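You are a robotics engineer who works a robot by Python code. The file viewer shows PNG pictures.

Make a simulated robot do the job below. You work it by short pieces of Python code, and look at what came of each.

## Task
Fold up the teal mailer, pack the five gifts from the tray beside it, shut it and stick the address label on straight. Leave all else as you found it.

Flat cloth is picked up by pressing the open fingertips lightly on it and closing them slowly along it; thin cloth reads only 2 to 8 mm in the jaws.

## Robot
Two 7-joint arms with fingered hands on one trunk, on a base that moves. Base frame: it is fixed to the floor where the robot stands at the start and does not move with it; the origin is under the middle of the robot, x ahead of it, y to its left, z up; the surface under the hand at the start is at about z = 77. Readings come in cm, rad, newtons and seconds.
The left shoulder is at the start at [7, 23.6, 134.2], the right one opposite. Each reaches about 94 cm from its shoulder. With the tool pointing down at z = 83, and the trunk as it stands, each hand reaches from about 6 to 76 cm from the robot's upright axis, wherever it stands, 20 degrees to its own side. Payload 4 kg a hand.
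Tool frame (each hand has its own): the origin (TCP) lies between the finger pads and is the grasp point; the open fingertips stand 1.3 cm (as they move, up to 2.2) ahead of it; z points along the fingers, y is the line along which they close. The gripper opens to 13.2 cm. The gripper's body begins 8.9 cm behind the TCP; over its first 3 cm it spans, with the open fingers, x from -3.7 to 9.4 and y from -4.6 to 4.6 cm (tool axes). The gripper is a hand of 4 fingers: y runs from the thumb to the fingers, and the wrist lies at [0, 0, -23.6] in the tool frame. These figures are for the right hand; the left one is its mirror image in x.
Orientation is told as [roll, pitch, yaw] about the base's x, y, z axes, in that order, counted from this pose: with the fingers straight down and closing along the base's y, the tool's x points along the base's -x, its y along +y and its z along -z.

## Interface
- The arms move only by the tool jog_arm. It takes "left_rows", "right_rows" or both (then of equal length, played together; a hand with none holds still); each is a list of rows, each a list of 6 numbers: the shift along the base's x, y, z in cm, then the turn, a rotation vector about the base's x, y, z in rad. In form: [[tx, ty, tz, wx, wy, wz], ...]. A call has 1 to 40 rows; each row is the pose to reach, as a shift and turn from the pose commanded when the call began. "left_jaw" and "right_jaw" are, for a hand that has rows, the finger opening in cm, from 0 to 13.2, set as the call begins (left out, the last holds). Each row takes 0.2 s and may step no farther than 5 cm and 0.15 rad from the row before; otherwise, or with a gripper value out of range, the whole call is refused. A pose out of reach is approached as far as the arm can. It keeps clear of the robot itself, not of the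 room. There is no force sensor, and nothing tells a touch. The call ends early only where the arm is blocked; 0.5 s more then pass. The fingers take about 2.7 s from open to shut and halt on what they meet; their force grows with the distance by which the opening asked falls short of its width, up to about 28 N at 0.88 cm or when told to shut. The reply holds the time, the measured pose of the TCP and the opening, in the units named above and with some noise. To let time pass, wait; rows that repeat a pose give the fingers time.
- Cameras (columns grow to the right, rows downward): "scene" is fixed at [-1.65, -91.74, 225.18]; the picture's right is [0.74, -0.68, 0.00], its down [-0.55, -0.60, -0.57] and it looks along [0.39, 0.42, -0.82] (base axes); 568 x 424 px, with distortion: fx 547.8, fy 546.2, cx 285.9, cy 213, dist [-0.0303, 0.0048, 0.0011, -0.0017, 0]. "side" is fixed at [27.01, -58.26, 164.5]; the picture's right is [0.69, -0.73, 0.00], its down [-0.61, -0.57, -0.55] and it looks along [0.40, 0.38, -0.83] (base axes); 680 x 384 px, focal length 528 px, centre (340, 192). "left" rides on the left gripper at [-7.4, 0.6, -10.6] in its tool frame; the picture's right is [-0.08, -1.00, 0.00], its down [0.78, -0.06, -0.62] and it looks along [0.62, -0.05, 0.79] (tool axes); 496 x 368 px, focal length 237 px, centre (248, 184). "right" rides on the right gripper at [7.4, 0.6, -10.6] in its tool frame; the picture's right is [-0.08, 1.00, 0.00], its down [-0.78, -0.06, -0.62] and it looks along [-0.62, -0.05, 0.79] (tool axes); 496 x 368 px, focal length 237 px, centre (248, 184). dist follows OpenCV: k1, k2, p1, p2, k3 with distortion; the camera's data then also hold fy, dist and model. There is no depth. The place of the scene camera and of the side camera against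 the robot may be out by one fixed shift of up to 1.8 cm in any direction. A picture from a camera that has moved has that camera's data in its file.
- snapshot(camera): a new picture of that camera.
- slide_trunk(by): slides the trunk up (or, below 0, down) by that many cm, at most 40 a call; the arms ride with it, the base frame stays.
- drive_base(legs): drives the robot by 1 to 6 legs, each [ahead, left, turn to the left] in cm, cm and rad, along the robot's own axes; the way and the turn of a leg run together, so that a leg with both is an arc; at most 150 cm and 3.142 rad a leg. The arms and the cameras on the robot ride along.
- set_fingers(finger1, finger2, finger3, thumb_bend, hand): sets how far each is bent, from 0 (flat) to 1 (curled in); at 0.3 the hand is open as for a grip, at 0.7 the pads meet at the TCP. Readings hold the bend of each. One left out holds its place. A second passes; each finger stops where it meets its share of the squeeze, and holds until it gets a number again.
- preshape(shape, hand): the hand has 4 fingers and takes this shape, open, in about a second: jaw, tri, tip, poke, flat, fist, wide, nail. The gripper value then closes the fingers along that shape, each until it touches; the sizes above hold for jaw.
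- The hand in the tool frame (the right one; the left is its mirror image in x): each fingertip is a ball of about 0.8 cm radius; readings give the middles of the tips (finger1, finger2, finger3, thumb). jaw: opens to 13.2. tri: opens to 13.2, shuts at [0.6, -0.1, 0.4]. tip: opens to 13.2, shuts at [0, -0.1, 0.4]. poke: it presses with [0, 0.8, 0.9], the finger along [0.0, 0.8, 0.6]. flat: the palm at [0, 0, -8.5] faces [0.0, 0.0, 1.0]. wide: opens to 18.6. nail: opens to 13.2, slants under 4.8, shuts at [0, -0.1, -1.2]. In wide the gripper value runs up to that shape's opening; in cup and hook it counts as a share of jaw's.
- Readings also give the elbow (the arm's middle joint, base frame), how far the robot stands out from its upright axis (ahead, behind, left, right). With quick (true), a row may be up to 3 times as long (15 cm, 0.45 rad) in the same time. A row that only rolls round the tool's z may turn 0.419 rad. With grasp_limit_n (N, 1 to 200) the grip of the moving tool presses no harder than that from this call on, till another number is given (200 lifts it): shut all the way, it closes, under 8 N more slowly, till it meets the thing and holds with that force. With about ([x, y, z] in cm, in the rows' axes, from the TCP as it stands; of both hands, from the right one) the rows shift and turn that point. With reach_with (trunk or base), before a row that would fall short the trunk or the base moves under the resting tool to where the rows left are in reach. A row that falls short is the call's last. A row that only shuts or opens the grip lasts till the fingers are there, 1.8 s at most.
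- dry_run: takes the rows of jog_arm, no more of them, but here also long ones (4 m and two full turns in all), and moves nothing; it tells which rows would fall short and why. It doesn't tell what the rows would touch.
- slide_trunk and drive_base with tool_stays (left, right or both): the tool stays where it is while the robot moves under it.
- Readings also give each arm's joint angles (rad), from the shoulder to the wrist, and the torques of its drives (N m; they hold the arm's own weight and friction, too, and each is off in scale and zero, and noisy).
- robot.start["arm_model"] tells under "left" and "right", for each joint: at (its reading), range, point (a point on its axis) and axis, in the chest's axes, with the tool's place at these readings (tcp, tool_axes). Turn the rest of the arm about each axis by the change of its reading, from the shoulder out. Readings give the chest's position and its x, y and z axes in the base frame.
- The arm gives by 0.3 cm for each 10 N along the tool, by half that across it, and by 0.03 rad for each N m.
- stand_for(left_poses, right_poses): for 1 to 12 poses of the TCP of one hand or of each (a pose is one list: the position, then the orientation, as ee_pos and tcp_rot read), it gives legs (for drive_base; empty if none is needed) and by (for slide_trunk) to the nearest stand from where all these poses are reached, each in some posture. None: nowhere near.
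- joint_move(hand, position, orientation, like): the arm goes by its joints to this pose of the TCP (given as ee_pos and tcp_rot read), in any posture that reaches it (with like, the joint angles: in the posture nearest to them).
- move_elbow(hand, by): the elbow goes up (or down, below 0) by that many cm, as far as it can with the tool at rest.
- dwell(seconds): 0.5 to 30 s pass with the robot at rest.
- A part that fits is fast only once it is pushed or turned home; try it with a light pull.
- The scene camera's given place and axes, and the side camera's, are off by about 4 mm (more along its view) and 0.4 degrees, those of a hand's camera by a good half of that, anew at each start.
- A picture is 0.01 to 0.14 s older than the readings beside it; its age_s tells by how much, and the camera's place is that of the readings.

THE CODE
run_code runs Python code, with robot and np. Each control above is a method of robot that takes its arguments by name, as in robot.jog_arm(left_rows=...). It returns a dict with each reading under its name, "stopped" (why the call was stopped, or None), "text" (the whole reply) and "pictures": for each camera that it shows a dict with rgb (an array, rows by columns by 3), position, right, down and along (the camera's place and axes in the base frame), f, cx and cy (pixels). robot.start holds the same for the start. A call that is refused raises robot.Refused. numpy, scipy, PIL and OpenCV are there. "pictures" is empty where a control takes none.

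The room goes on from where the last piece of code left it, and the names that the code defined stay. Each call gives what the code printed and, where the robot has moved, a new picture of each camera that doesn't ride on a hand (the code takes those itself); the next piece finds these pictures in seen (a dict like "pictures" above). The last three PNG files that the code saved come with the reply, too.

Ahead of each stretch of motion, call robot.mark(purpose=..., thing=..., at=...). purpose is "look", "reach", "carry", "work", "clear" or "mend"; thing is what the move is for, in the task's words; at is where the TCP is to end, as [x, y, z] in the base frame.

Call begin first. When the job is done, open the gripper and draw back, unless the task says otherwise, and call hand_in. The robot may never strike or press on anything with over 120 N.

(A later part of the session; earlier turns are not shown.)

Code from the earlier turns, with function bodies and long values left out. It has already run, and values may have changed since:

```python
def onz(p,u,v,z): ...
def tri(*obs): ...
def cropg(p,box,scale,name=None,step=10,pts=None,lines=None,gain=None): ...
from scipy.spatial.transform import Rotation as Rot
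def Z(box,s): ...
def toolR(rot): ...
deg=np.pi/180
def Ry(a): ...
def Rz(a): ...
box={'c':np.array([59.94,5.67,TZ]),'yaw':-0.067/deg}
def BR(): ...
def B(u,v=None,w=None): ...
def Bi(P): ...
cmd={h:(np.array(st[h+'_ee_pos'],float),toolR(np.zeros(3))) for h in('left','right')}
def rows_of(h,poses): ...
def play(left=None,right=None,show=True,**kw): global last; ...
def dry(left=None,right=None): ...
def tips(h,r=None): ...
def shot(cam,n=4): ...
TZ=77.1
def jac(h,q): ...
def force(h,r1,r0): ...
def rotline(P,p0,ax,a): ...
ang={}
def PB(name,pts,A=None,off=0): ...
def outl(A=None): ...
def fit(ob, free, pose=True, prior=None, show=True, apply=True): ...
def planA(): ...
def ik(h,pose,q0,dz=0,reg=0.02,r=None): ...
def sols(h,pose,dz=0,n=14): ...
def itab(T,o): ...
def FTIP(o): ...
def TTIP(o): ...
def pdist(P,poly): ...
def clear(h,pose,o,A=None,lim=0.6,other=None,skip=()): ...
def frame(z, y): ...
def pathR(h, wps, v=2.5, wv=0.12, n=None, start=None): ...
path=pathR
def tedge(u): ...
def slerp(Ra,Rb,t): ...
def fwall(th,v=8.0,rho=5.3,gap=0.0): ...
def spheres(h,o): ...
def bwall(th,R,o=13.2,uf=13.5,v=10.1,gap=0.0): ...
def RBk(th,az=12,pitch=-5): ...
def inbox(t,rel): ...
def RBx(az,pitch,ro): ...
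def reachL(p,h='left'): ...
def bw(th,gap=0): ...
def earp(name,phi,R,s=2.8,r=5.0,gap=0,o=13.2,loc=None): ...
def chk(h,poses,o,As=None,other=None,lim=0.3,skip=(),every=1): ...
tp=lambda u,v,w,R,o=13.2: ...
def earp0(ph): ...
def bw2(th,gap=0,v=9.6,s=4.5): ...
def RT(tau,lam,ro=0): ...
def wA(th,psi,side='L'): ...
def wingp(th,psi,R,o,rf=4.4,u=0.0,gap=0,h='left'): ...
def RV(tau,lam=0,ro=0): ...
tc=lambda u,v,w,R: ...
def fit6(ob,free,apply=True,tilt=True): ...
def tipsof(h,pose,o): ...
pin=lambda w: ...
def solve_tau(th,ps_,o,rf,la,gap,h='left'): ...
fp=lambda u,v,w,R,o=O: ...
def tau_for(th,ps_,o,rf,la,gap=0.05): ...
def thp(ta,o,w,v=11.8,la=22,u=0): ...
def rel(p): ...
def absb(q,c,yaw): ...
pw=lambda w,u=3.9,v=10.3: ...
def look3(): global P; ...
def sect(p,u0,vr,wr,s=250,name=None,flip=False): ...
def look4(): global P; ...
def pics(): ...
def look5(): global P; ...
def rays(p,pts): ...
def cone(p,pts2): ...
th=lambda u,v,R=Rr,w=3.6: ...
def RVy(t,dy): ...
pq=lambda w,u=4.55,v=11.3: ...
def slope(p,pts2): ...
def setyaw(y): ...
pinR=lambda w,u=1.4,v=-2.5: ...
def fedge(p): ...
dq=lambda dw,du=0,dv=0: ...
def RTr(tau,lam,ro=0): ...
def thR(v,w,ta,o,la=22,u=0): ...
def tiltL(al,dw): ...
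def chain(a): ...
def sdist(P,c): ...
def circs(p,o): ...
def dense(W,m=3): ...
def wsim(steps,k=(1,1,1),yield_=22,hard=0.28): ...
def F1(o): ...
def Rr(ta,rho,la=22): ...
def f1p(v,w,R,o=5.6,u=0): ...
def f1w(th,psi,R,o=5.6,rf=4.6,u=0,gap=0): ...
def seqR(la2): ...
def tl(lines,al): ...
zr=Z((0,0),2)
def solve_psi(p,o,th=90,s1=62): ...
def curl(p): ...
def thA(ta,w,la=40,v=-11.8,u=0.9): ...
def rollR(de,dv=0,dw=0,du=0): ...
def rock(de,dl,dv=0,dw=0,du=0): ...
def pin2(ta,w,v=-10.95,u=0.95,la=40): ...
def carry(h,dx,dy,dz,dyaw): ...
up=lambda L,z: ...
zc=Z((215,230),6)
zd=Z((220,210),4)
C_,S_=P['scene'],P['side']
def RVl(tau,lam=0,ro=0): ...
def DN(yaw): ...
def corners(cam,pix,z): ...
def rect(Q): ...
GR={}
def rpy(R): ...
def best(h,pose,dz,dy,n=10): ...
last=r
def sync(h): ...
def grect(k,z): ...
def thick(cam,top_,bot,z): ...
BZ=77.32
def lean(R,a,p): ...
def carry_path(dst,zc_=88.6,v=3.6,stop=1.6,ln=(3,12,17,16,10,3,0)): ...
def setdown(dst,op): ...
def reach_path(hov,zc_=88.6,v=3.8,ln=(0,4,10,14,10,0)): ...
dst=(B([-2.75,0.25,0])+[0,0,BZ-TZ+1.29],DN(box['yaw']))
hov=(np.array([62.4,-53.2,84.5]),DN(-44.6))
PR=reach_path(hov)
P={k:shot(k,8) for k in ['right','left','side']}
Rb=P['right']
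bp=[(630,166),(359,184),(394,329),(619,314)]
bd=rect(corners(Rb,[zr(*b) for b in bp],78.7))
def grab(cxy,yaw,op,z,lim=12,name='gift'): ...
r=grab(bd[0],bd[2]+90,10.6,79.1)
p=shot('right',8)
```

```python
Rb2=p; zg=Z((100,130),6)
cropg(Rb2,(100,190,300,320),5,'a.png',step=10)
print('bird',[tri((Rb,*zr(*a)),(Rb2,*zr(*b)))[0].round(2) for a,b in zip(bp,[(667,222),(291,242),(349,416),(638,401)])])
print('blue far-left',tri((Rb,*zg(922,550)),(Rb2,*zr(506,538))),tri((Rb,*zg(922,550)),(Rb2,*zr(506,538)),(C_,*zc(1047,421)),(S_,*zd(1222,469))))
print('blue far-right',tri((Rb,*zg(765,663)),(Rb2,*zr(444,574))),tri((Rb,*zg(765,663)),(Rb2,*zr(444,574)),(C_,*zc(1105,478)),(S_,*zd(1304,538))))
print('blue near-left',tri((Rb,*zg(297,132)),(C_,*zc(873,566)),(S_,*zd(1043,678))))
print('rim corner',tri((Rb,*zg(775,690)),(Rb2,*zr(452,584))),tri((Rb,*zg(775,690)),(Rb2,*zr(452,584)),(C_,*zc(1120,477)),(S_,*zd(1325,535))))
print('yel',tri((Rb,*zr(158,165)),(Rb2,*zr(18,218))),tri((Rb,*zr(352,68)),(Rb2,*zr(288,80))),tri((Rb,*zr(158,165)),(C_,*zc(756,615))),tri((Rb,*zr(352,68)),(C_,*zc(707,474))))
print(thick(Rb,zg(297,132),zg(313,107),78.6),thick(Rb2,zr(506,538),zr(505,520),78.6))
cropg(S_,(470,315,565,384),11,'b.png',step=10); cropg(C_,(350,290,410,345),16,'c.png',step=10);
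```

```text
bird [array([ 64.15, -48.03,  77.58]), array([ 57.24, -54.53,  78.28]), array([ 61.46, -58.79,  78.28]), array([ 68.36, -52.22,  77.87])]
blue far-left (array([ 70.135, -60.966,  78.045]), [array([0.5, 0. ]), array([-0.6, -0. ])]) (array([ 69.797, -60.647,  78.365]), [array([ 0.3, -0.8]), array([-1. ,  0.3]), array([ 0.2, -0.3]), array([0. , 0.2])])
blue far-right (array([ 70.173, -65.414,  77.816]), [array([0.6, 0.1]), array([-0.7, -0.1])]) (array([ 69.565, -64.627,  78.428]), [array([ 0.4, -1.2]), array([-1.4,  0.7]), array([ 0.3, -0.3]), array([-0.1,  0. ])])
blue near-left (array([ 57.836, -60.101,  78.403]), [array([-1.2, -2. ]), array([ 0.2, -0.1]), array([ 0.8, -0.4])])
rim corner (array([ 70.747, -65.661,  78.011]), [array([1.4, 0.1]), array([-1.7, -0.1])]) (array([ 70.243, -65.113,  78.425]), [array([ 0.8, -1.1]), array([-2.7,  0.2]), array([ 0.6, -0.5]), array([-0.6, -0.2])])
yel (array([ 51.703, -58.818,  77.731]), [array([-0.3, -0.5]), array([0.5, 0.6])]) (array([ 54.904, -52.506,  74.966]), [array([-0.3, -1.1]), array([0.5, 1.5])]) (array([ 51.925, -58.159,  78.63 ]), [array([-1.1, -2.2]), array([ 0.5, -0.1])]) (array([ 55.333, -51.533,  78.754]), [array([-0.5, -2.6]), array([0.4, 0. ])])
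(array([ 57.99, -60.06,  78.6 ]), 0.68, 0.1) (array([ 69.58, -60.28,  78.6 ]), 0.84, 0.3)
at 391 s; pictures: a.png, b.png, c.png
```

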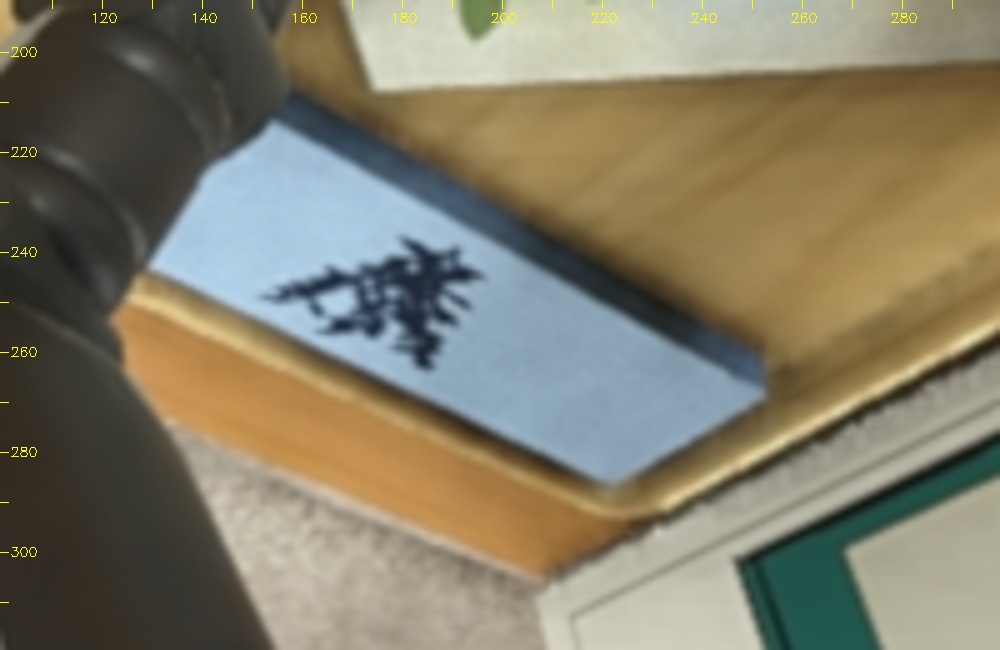

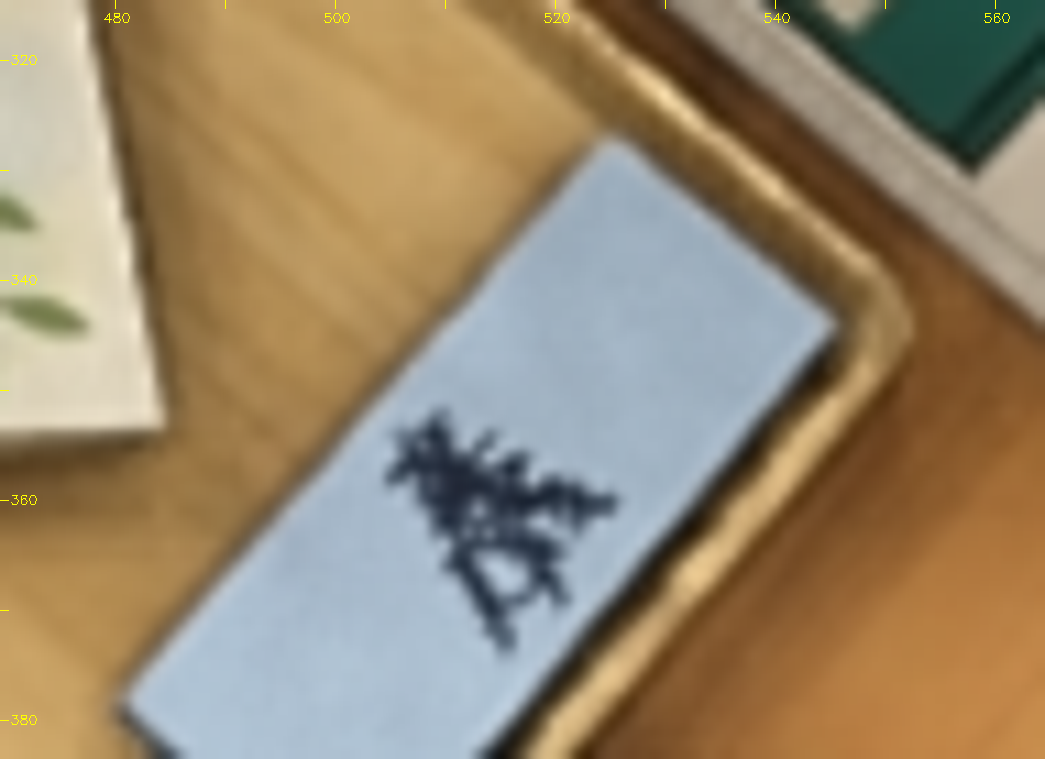

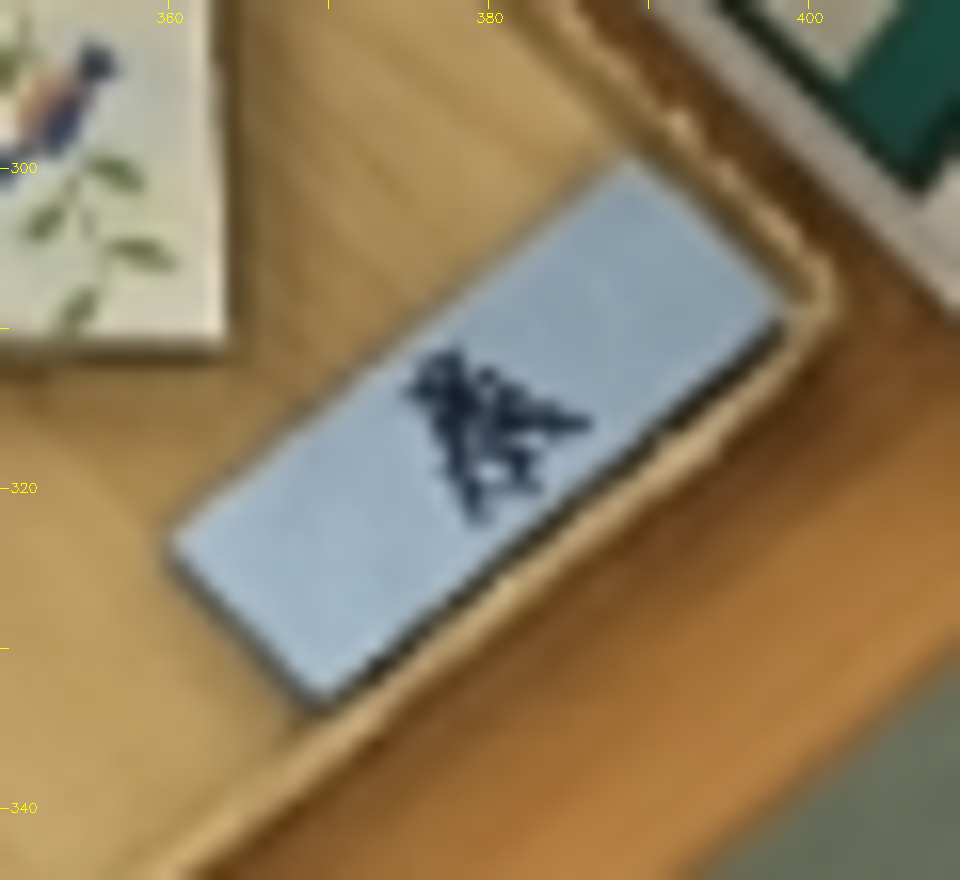

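```python
zh=Z((140,120),5); S2=P['side']
ob=[(S2,zh(530,743),'floor',[(-7.03,-10.9)]),(S2,zh(803,492),'floor',[(7.03,-10.9)]),(S2,zh(113,327),'F',[(-13.5,10.5)]),(S2,zh(428,203),'floor',[(6.85,10.05)]),(S2,zh(497,660),'F',[(-13.5,-10.5)]),(S2,zh(893,272),'dR',[(24.1,-15.2)]),(S2,zh(396,94),'sL',[(6.65,17.35)])]
c_,R__=fit6(ob,['F','lid'],apply=False,tilt=False)
print('pink back edge',[((onz(S2,*zh(*q),78.25)-c_)@R__).round(2) for q in [(374,360),(514,481)]])
box['c']=np.r_[c_[:2]+[-0.2,0],TZ]; box['yaw']=np.degrees(np.arctan2(R__[1,0],R__[0,0])); print(box)
b2=rect(corners(Rb2,[zr(*b) for b in [(667,222),(291,242),(349,416),(638,401)]],78.75))
off=(b2[0]-np.array(last['right_ee_pos']))@toolR(last['right_tcp_rot']); print('offset in tool',off)
```

```text
c [52.19 -7.05 77.1 ] yaw 1.55 roll,pitch [ 0. -0.] {'F': 87.1, 'lid': -3.3} res [ 0.9  0.2  0.4 -0.1 -0.8 -1.3  1.2  0.1 -0.5 -0.4  0.3  0.3 -1.6  1. ]
pink back edge [array([-0.17,  5.44,  1.15]), array([-0.29, -2.73,  1.15])]
{'c': array([51.987, -7.047, 77.1  ]), 'yaw': 1.5487094770421983}
c [ 62.35 -53.13  78.75] a 8.91 at -135.1  b 5.67 at -45.4
offset in tool [ 0.124 -0.28   0.259]
at 391 s; pictures: none, as the robot has not moved
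```

```python
ang.update(F=87.2,Bk=87,lid=-3.3)
def leanU(a): return BR()@Ry(-a)@BR().T
Rd=leanU(5)@DN(box['yaw']); print((BR().T@Rd)[:,2].round(2))
dst=(B([3.1,0.6,0.4+1.33+0.15]),Rd)
p0,R0_=cmd['right']
wp=[(p0+[0,0,2.5],R0_),(p0+[-0.8,1.2,7],R0_),(np.array([58.5,-45,88.6]),slerp(R0_,Rd,0.2)),(np.array([51.5,-26,89]),leanU(9)@slerp(R0_,Rd,0.75)),(B([0.3,-3.5,10.5]),leanU(7)@Rd),(B([2.5,0.4,7.0]),leanU(2)@Rd),(dst[0]+[0,0,1.6],Rd)]
PR=path('right',wp,v=3.6,wv=0.125); print(len(PR))
for i,p_ in enumerate(PR[8:]+[dst]): print(Bi(p_[0]).round(1),clear('right',p_,8.4,None,1.2))
r=dry(None,PR)
assert 'every row' in r['text']
robot.mark(purpose='carry',thing='bird gift',at=[float(x) for x in dst[0]])
r=play(None,PR)
P={k:shot(k,6) for k in ['right','left']}
cropg(P['right'],(0,0,496,368),2,'a.png',step=20,gain=0.6,lines=outl()); cropg(P['left'],(200,0,430,230),4,'b.png',step=10,gain=0.6);
```

```text
[ 0.09  0.   -1.  ]
20
[  0.8 -27.5  11.8] {}
[ -0.3 -24.2  11.9] {}
[ -0.9 -20.9  11.9] {}
[ -1.  -17.6  11.9] {}
[ -0.8 -14.1  11.8] {}
[ -0.5 -10.5  11.5] {}
[-0.2 -7.1 11.1] {}
[ 0.2 -4.  10.6] {}
[ 1.3 -1.1  9.2] {}
[2.6 0.4 6.6] {'stub/lid': 1.19}
[3.  0.6 4.3] {'f3mid/Bk': 1.15, 'f3dist/Bk': 0.92, 'f3tip/Bk': 0.87, 'f3mid/lid': 1.15, 'stub/lid': 0.23}
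[3.1 0.6 3.5] {'f3mid/Bk': 1.01, 'f3dist/Bk': 0.79, 'f3tip/Bk': 0.74, 'f3mid/lid': 1.08, 'stub/lid': -0.03}
[3.1 0.6 1.9] {'f1dist/floor': 0.6, 'f1tip/floor': 0.12, 'f2dist/floor': 0.8, 'f2tip/floor': 0.32, 'f3dist/floor': 1.0, 'f3tip/floor': 0.52, 'thdist/floor': 0.84, 'thtip/floor': 0.37, 'f3mid/Bk': 0.92, 'f3dist/Bk': 0.7, 'f3tip/Bk': 0.65, 'f3mid/lid': 1.15, 'stub/lid': -0.2, 'f1dist/table': 0.82, 'f1tip/table': 0.34, 'f2dist/table': 1.02, 'f2tip/table': 0.54, 'f3tip/table': 0.74, 'thdist/table': 1.06, 'thtip/table': 0.59}
every row is in reach
right fingertips at the last pose, as now bent (base frame): [[52.6, -1.4, 80.0], [54.9, -1.3, 80.2], [57.2, -1.3, 80.4], [55.2, -11.7, 80.4]]
right pos [55.03 -6.08 80.69] err [-0.04  0.28  0.11] roterr [ 0.    -0.004  0.001] w 8.15 box [3.07 0.88 3.59]
   q [0.325, -0.136, -0.464, 1.4, 0.066, -1.658, -1.183] tau [15.02, -7.48, 1.75, 6.82, 0.31, -0.4, -0.03]
['clock: 396.3', "right joints allow a turn about the tool's z of: [0.873, -0.175]"]
at 396 s; pictures: scene, side, a.png, b.png
```

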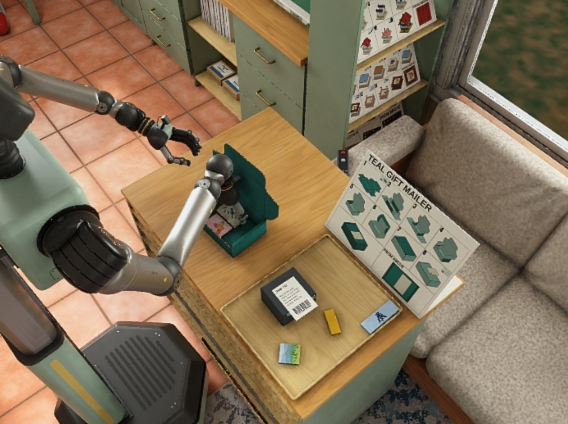

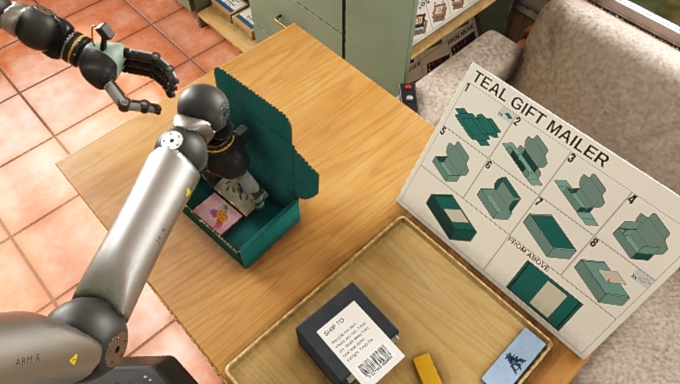

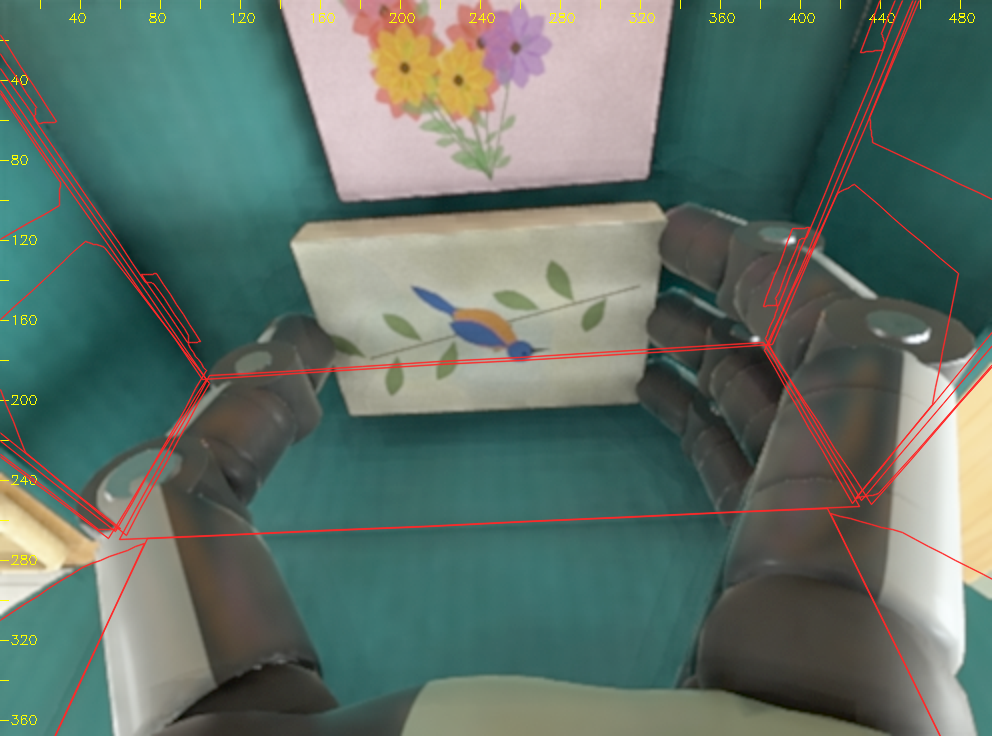

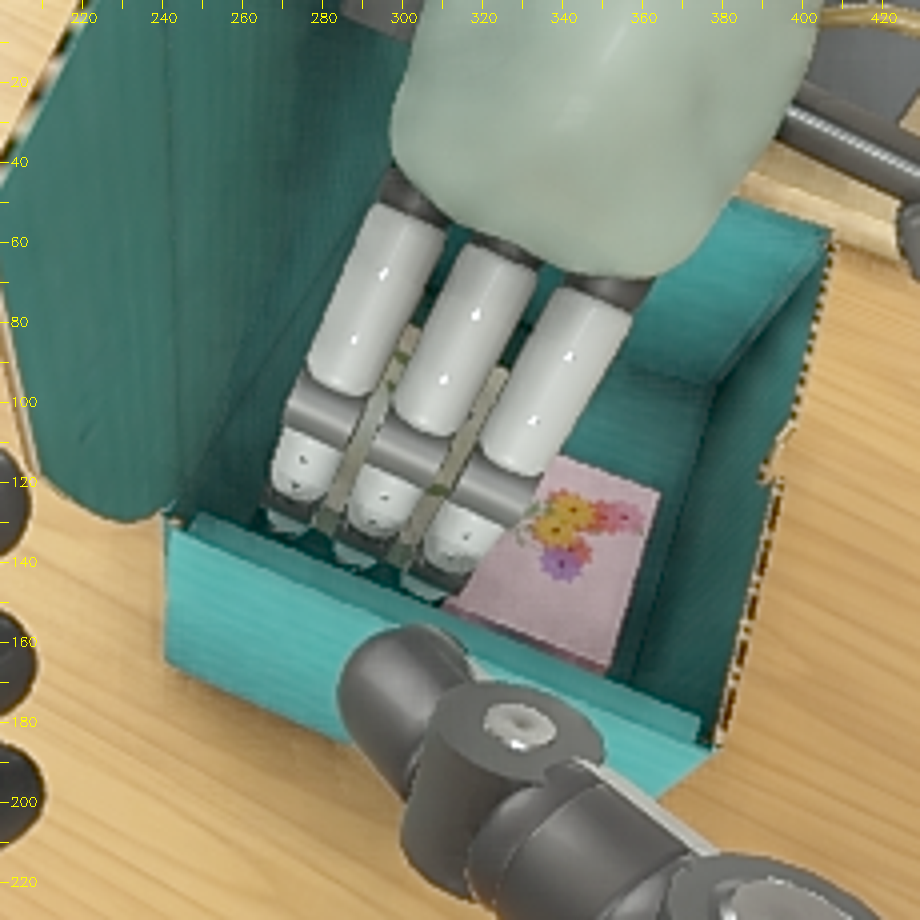

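```python
R_=P['right']
pb=[Bi(onz(R_,*zr(*q),78.4)) for q in [(341,202),(648,178)]]; print('pink back',np.round(pb,2))
Rt=toolR(last['right_tcp_rot']); pt=np.array(last['right_ee_pos'])
bf=[Bi(pt+Rt@np.array([0.12+2.85,y,1.25])) for y in(-4.7,4.1)]; print('bird front bottom',np.round(bf,2))
gap=min(b[0] for b in bf)-max(b[0] for b in pb); print(gap)
dst=(dst[0]+BR()@np.array([max(0,0.25-gap),0.3,0.1]),dst[1])
r=setdown(dst,9.4); print(r['right_width'])
lc=GR['land'][0]; lc=onz(Rb if False else P['right'],0,0,0) if False else lc
lc=np.array([36.92,-53.05,0]); hov=(np.array([lc[0],lc[1],84.0]),DN(-47.7))
p0,R0_=cmd['right']
wp=[(p0+[0,0,2.5],R0_),(B([2.2,0.5,7.8]),R0_),(B([-0.8,-3.0,10.6]),leanU(7)@R0_),(np.array([43,-26,88.6]),lean(slerp(R0_,hov[1],0.45),15,[43,-29])),(np.array([37.5,-46,87.8]),lean(slerp(R0_,hov[1],0.9),13,[37,-46])),hov]
PR=path('right',wp,v=3.8,wv=0.125); print(len(PR)); chk('right',PR[:6],8,lim=0.6)
r=dry(None,PR)
```

```text
pink back [[-0.08 -2.94  1.3 ]
 [-0.1   5.02  1.3 ]]
bird front bottom [[ 0.23 -3.82  2.08]
 [ 0.22  4.98  2.08]]
0.3005481610409706
right pos [54.96 -6.29 79.5 ] err [-0.14  0.06  0.61] roterr [ 0.    -0.002  0.001] w 8.15 box [2.99 0.68 2.4 ]
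   q [0.323, -0.136, -0.459, 1.37, 0.061, -1.625, -1.183] tau [15.32, -8.19, 1.81, 6.87, 0.22, -0.33, -0.03]
['clock: 397.3', "right hand out of reach, approached as far as the arm can: row 3 (row 3: the arm would meet the robot's body; short by 0.5 cm and 0.0 rad)", "right joints allow a turn about the tool's z of: [0.0, -4.538]"]
force [-0.  -0.8 -0.4]
9.36
18
0 [3.1 0.6 2.6] {}
1 [3.1 0.6 5.2] {}
2 [1.8 0.3 8.4] {}
3 [-0.3 -2.4 10.4] {}
4 [-2.3 -5.2 10.9] {}
5 [-4.3 -8.3 11.2] {}
every row is in reach
right fingertips at the last pose, as now bent (base frame): [[39.3, -47.5, 84.1], [40.9, -49.2, 84.1], [42.3, -51.0, 84.1], [32.5, -56.8, 84.3]]
at 399 s; pictures: scene, side
```

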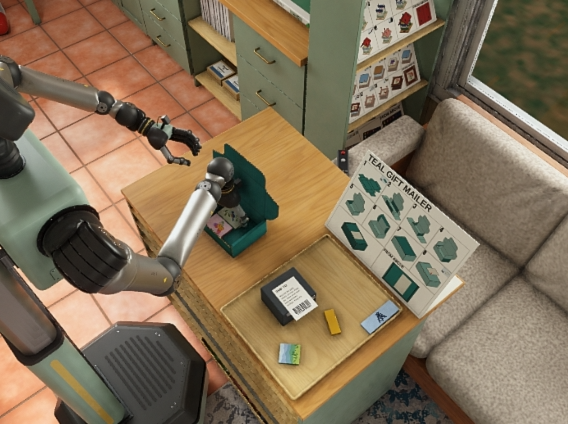

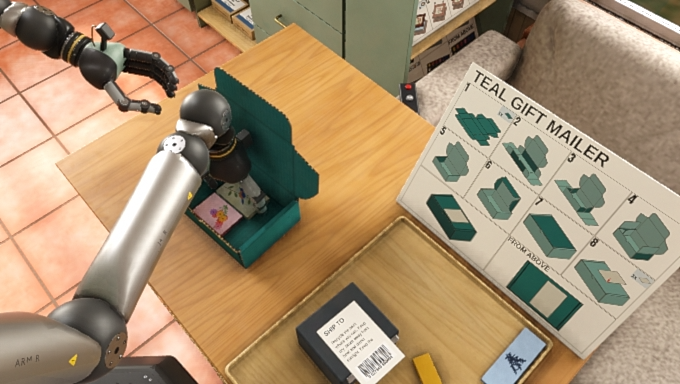

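```python
sync('right'); print(cmd['right'][0])
PR=path('right',wp,v=3.8,wv=0.125)
r=dry(None,PR); assert 'every row' in r['text']
robot.mark(purpose='reach',thing='landscape gift',at=[36.9,-53.0,79.0])
r=play(None,PR[:3],show=False); r=play(None,PR[3:],right_jaw=7.8) if False else play(None,PR[3:])
P={k:shot(k,8) for k in ['right','side']}
cropg(P['right'],(0,0,496,368),2,'a.png',step=20); cropg(P['side'],(140,120,330,290),5,'b.png',step=10,gain=0.6);
```

```text
[55.04 -6.2  79.54]
every row is in reach
right fingertips at the last pose, as now bent (base frame): [[39.4, -47.6, 83.5], [40.9, -49.3, 83.5], [42.4, -51.1, 83.5], [32.6, -57.0, 83.7]]
right pos [ 36.76 -52.36  85.01] err [-0.16  0.69  1.01] roterr [ 0.051 -0.051  0.023] w 9.95 box [-16.45 -44.89   7.91]
   q [-0.021, 0.075, 0.586, 1.901, 0.447, -1.958, -1.766] tau [1.31, 4.04, 2.77, -1.02, 0.1, 2.08, 0.7]
['clock: 403.3', "right joints allow a turn about the tool's z of: [4.712, -1.92]"]
at 403 s; pictures: scene, side, a.png, b.png
```

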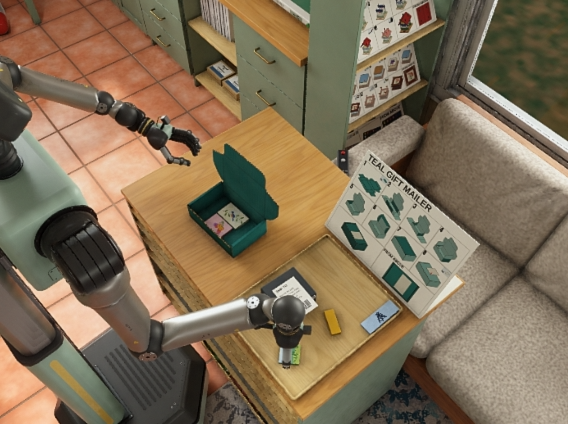

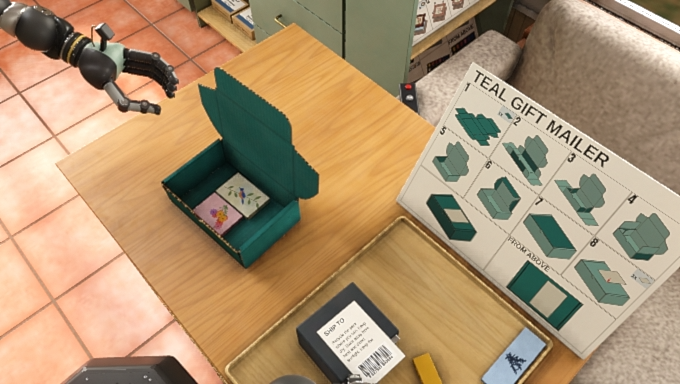

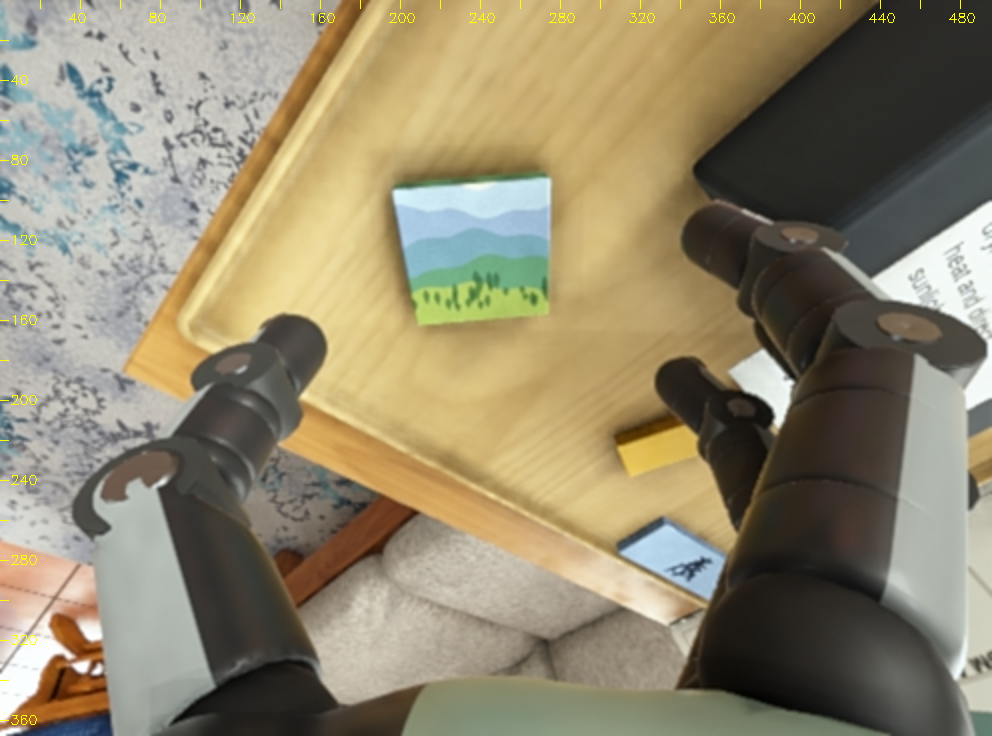

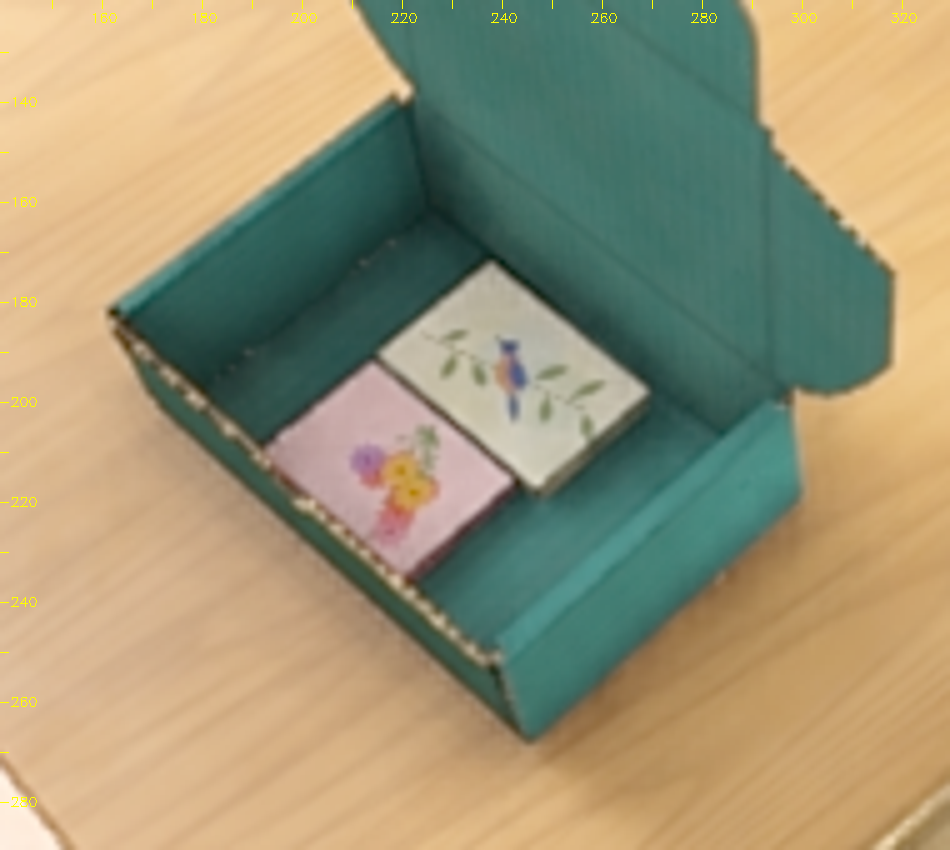

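```python
print(last['right_fingertips'],tips('right').round(2))
cropg(P['side'],(280,270,450,384),6,'a.png',step=10); cropg(S_,(280,270,450,384),6,'b.png',step=10)
cropg(P['right'],(290,40,496,260),4,'c.png',step=10,gain=0.6);
```

```text
[[2.31, 5.5, 0.49], [0.05, 7.56, 0.01], [-2.36, 5.42, 0.42], [0.02, -5.69, 0.28]] [[ 39.16 -46.88  84.92]
 [ 42.18 -47.12  85.54]
 [ 42.32 -50.32  84.98]
 [ 32.65 -56.25  84.32]]
at 403 s; pictures: a.png, b.png, c.png
```

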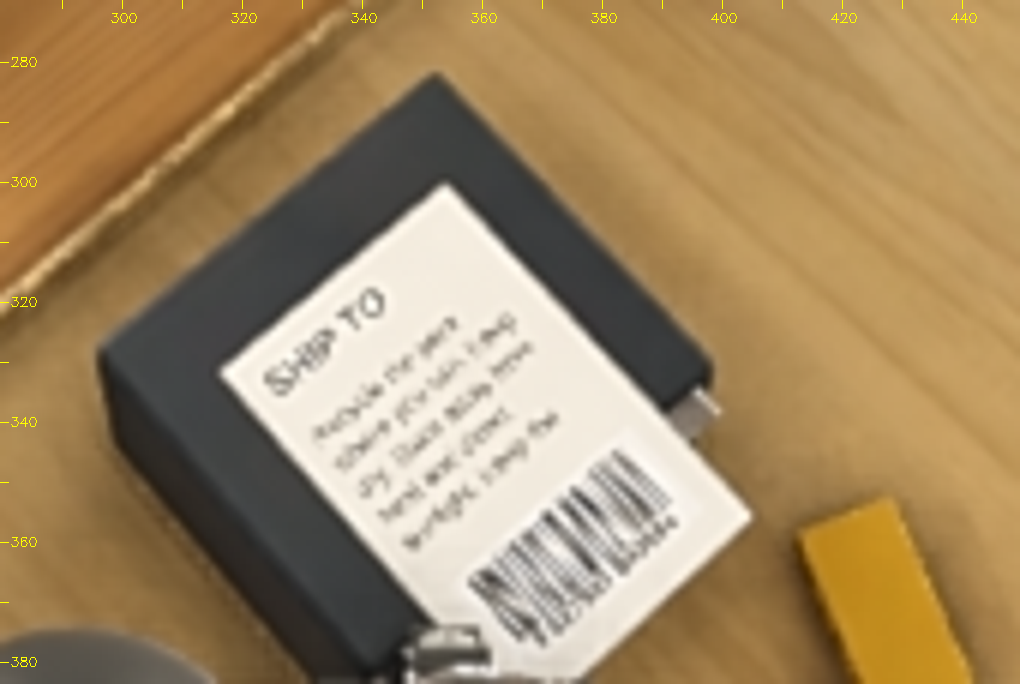

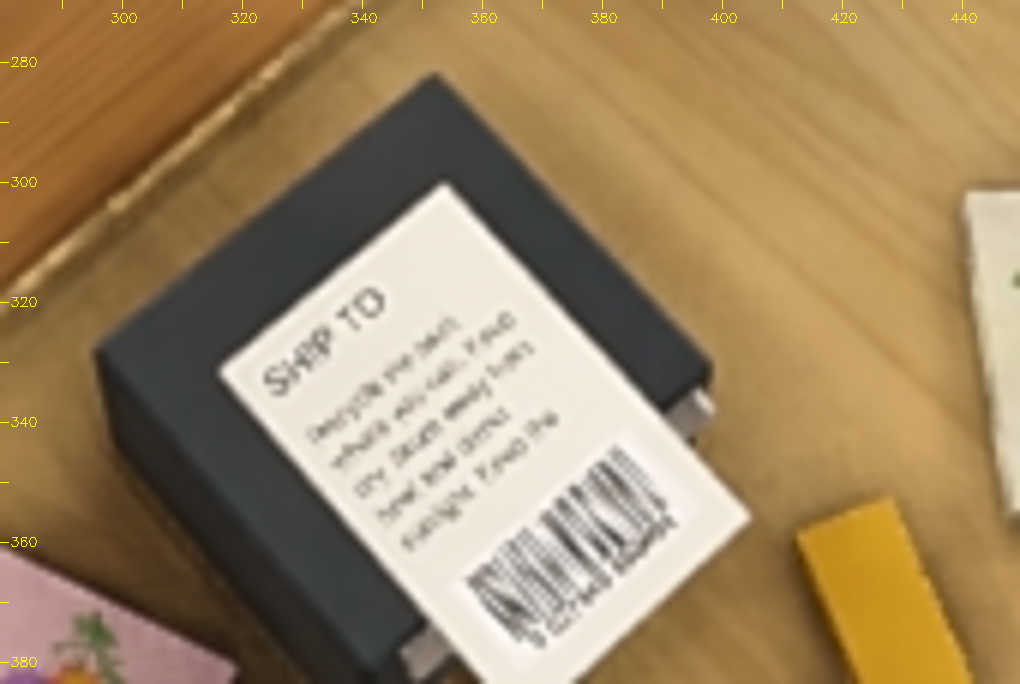

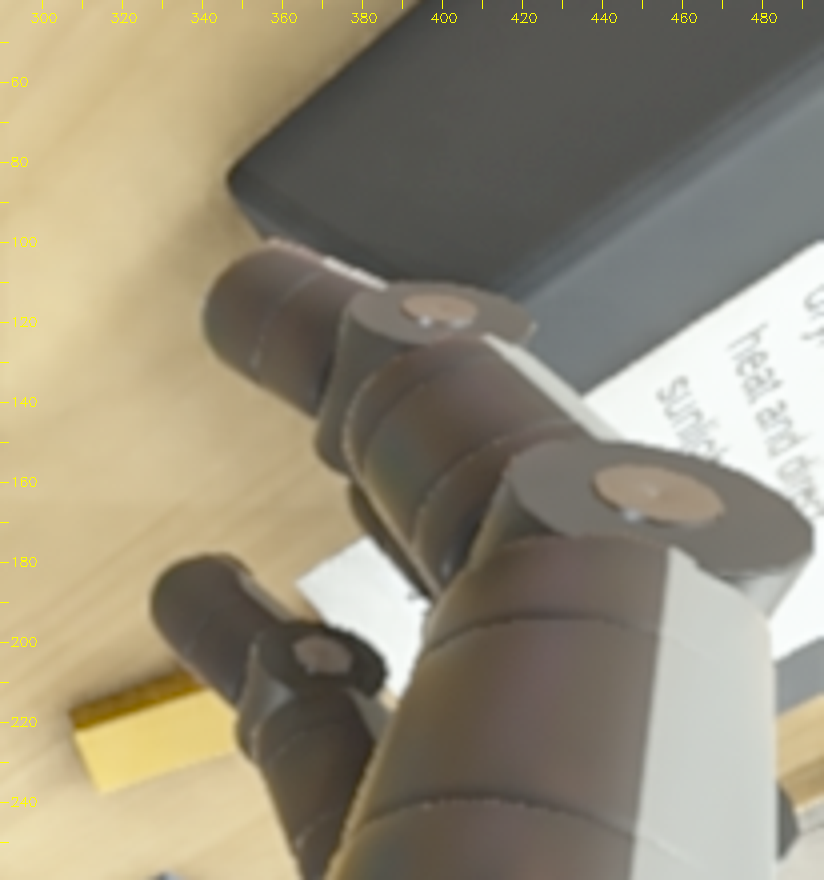

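```python
DSP_c=np.array([47.55,-41.3,81.3]); DSP_R=Rz(-5.6); DSP_h=np.array([5.9,6.1,3.65])
LB_c=np.array([47.25,-43.75,85.15]); LB_h=np.array([3.9,5.7,0.15])
def dbox(Pw,c,R,h): return np.linalg.norm(np.maximum(np.abs((Pw-c)@R)-h,0),axis=1)
def dchk(poses,o,lim=1.5,h='right'):
    for i,p_ in enumerate(poses):
        nm,S=spheres(h,o[i] if isinstance(o,(list,np.ndarray)) else o); Pw=p_[0]+S[:,:3]@p_[1].T; out={}
        for tag,a in (('disp',(DSP_c,DSP_R,DSP_h)),('label',(LB_c,DSP_R,LB_h))):
            d=dbox(Pw,*a)-S[:,3]; j=d.argmin()
            if d[j]<lim: out[nm[j]+'/'+tag]=round(d[j],1)
        if out: print(i,p_[0].round(1),out)
R_=P['right']; lp=[(551,176),(393,189),(419,326),(549,314)]
ld=rect(corners(R_,[zr(*b) for b in lp],78.5)); print(GR['land'][0])
lc=(ld[0]+np.array([36.92,-53.05,78.5]))/2
p0,R0_=cmd['right']; hov=(np.r_[lc[:2],82.5],DN(42.3))
wp=[(p0+[0,0,3.2],R0_),(p0+[-1.6,-1.8,3.4],slerp(R0_,hov[1],0.15)),(p0+[-1.2,-1.2,2.0],slerp(R0_,hov[1],0.6)),hov]
wp=[(p,lean(R,a,p)) for (p,R),a in zip(wp,(4,7,4,0))]
PR=path('right',wp,v=2.5,wv=0.14); print(len(PR)); dchk(PR+[(np.r_[lc[:2],79],hov[1])],[9.4]*4+[7.6]*(len(PR)-3))
r=dry(None,PR+[(np.r_[lc[:2],79],hov[1])])
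```

```text
c [ 36.97 -52.92  78.5 ] a 5.51 at -137.2  b 5.64 at -47.4
[ 37.222 -53.351  78.17 ]
17
0 [ 36.9 -53.   84.7] {'f1dist/disp': 0.7, 'f2dist/label': 0.6}
1 [ 36.9 -53.   86.5] {'f1tip/disp': 1.3, 'f2tip/label': 1.2}
every row is in reach
right fingertips at the last pose, as now bent (base frame): [[31.5, -50.5, 78.5], [31.8, -47.4, 79.1], [34.9, -47.5, 78.5], [40.7, -57.2, 78.7]]
at 403 s; pictures: scene, side
```

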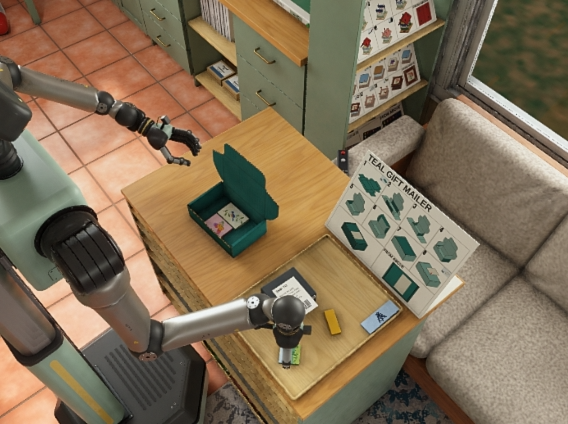

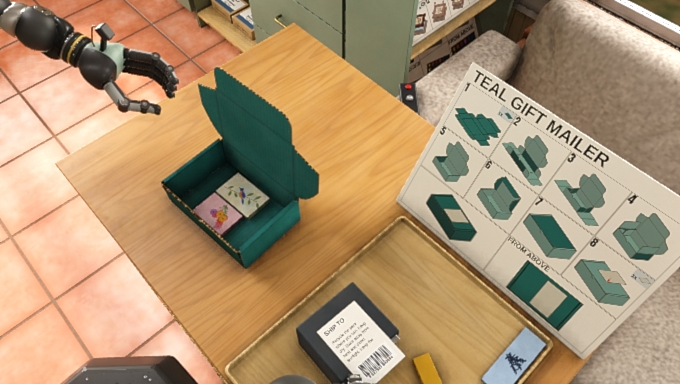

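```python
robot.mark(purpose='mend',thing='lift the finger off the label dispenser',at=[float(x) for x in PR[2][0]])
r=play(None,PR[:3],show=False); print(r['right_fingertips'])
robot.mark(purpose='reach',thing='landscape gift',at=[float(lc[0]),float(lc[1]),79.0])
r=play(None,PR[3:],right_jaw=7.6)
R_=shot('right',6); cropg(R_,(0,0,496,368),2,'a.png',step=20,lines=[[np.r_[lc[:2],78.5]+Rz(42.3)@np.array([i*2.8,j*2.8,0]) for i,j in [(1,1),(1,-1),(-1,-1),(-1,1),(1,1)]]]);
```

```text
[[2.31, 5.5, 0.49], [0.0, 5.52, 0.42], [-2.36, 5.42, 0.42], [0.02, -5.69, 0.28]]
right pos [ 36.94 -52.98  82.43] err [-0.01  0.01 -0.07] roterr [-0.004  0.001  0.006] w 7.58 box [-16.28 -45.51   5.33]
   q [0.044, -0.042, 0.761, 1.857, -0.162, -1.876, -2.922] tau [7.61, 4.98, 1.0, 6.78, 0.29, -0.47, -0.03]
['clock: 408.8', "right joints allow a turn about the tool's z of: [6.283, -0.524]"]
at 409 s; pictures: scene, side, a.png
```

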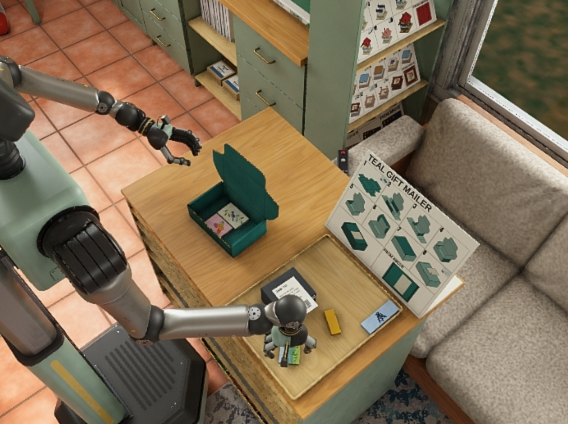

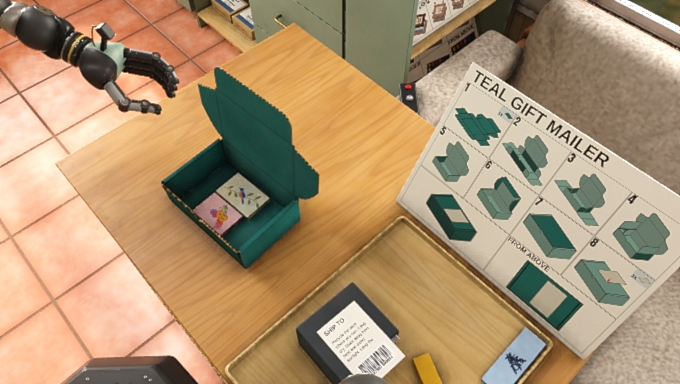

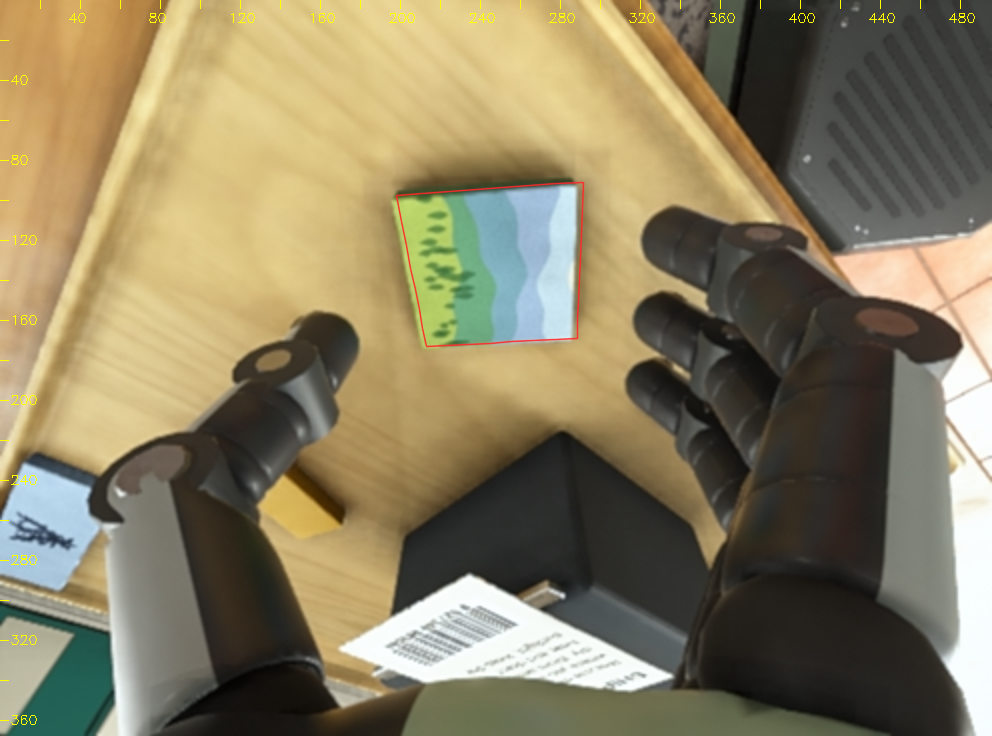

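```python
Rl1=R_
ld=rect(corners(R_,[zr(*b) for b in [(576,184),(392,199),(423,349),(573,340)]],78.5))
dchk([(np.r_[ld[0][:2],z],DN(42.3)) for z in (81,79)],7.4,lim=2)
r=grab(ld[0],42.4,7.4,78.98)
Rl2=shot('right',8); cropg(Rl2,(0,0,496,368),2,'a.png',step=20)
yc=np.array([52.35,-54.45]); 
for yw_,o in [(-28,8.8),(152,8.8),(-118,4.2)]:
    print(yw_); dchk([(np.r_[yc,z],DN(yw_)) for z in (87,85,83,81,79)],o,lim=1.5)
```

```text
c [ 37.11 -53.06  78.5 ] a 5.56 at -47.3  b 5.61 at 42.8
right pos [ 37.09 -53.17  78.98] err [-0.03 -0.1  -0.07] roterr [-0.001  0.003  0.002] w 7.43 box [-16.14 -45.7    1.88]
   q [0.044, -0.047, 0.787, 1.765, -0.255, -1.782, -2.852] tau [7.73, 5.3, 1.43, 5.97, 0.13, -0.3, -0.08]
['clock: 409.9', "right joints allow a turn about the tool's z of: [6.283, -0.698]"]
[[32.37, -51.42, 78.47], [34.1, -49.9, 78.47], [35.76, -48.19, 78.51], [40.24, -56.63, 78.62]] force [-0.5  1.   1.7]
[[33.09, -52.21, 78.47], [34.8, -50.67, 78.41], [36.45, -49.19, 78.39], [39.48, -55.79, 78.74]] 5.24 [37.09, -53.2, 78.97]
-28
0 [ 52.4 -54.4  87. ] {'f1tip/disp': 0.9}
1 [ 52.4 -54.4  85. ] {'f1dist/disp': -0.2, 'f1dist/label': 1.3}
2 [ 52.4 -54.4  83. ] {'f1dist/disp': -0.5, 'f1mid/label': 1.4}
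3 [ 52.4 -54.4  81. ] {'f1mid/disp': -0.7, 'f1mid/label': 1.3}
4 [ 52.4 -54.4  79. ] {'f1mid/disp': -0.7, 'f1prox/label': 0.7}
152
4 [ 52.4 -54.4  79. ] {'thmid/disp': 1.5}
-118
3 [ 52.4 -54.4  81. ] {'thmid/label': 1.2}
4 [ 52.4 -54.4  79. ] {'thprox/label': 1.5}
at 412 s; pictures: scene, side, a.png
```

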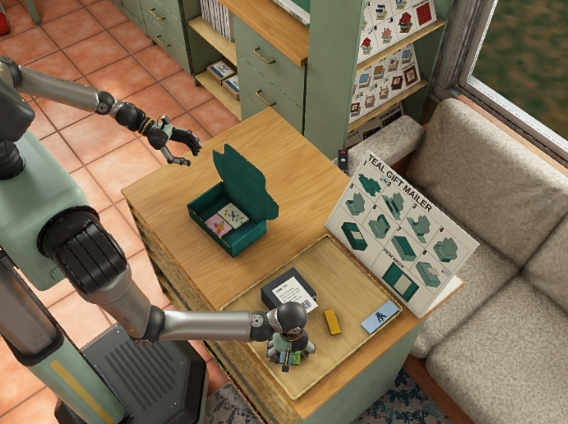

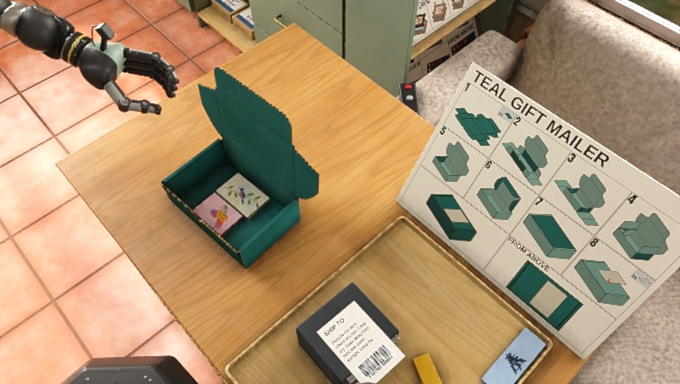

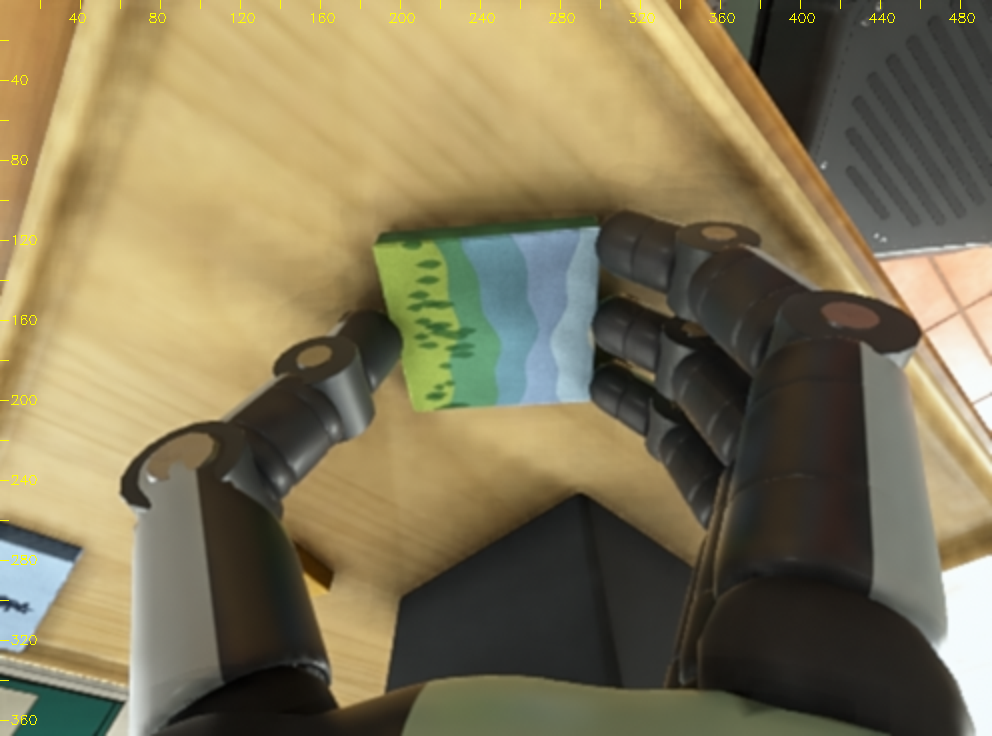

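```python
print(thick(Rb2,zr(667,222),zr(654,201),78.75),thick(Rb2,zr(291,242),zr(303,226),78.75),thick(Rl2,zr(374,244),zr(381,232),78.5))
dst=(B([0.1,0.2,0.4+0.95+1.27]),DN(box['yaw']))
PR=carry_path(dst,zc_=88.8,stop=1.2,ln=(3,10,17,16,10,3,0)); print(len(PR))
dchk(PR,5.3,lim=2.0); chk('right',PR[-6:]+[dst],5.3,lim=1.0)
r=dry(None,PR+[dst])
assert 'every row' in r['text']
robot.mark(purpose='carry',thing='landscape gift',at=[float(x) for x in dst[0]])
r=play(None,PR)
P={k:shot(k,6) for k in ['right']}
cropg(P['right'],(0,0,496,368),2,'a.png',step=20,gain=0.6,lines=outl());
```

```text
(array([ 63.52, -48.01,  78.75]), 1.32, 1.2) (array([ 57.19, -54.22,  78.75]), 0.96, 0.5) (array([ 36.93, -57.11,  78.5 ]), 0.78, 0.5)
20
0 [-2.6 -7.3 11.3] {}
1 [-1.5 -4.4 10.9] {}
2 [-0.6 -1.7  9.9] {}
3 [0. 0. 7.] {}
4 [0.1 0.2 4.7] {}
5 [0.1 0.2 3.8] {}
6 [0.1 0.2 2.6] {}
right hand would fall short: row 19 (row 19: the arm would meet the robot's body; short by 0.7 cm and 0.017 rad; another posture of the arm reaches the last pose; with reach_with the robot looks for a place from which the rows are in reach)
right fingertips at the last pose, as now bent (base frame): [[49.6, -3.5, 79.2], [51.9, -3.5, 79.2], [54.2, -3.4, 79.2], [52.1, -10.4, 79.4]]
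Traceback (most recent call last):
  File "code253", line 7, in <module>
    assert 'every row' in r['text']
           ^^^^^^^^^^^^^^^^^^^^^^^^
AssertionError
at 412 s; pictures: scene, side
```

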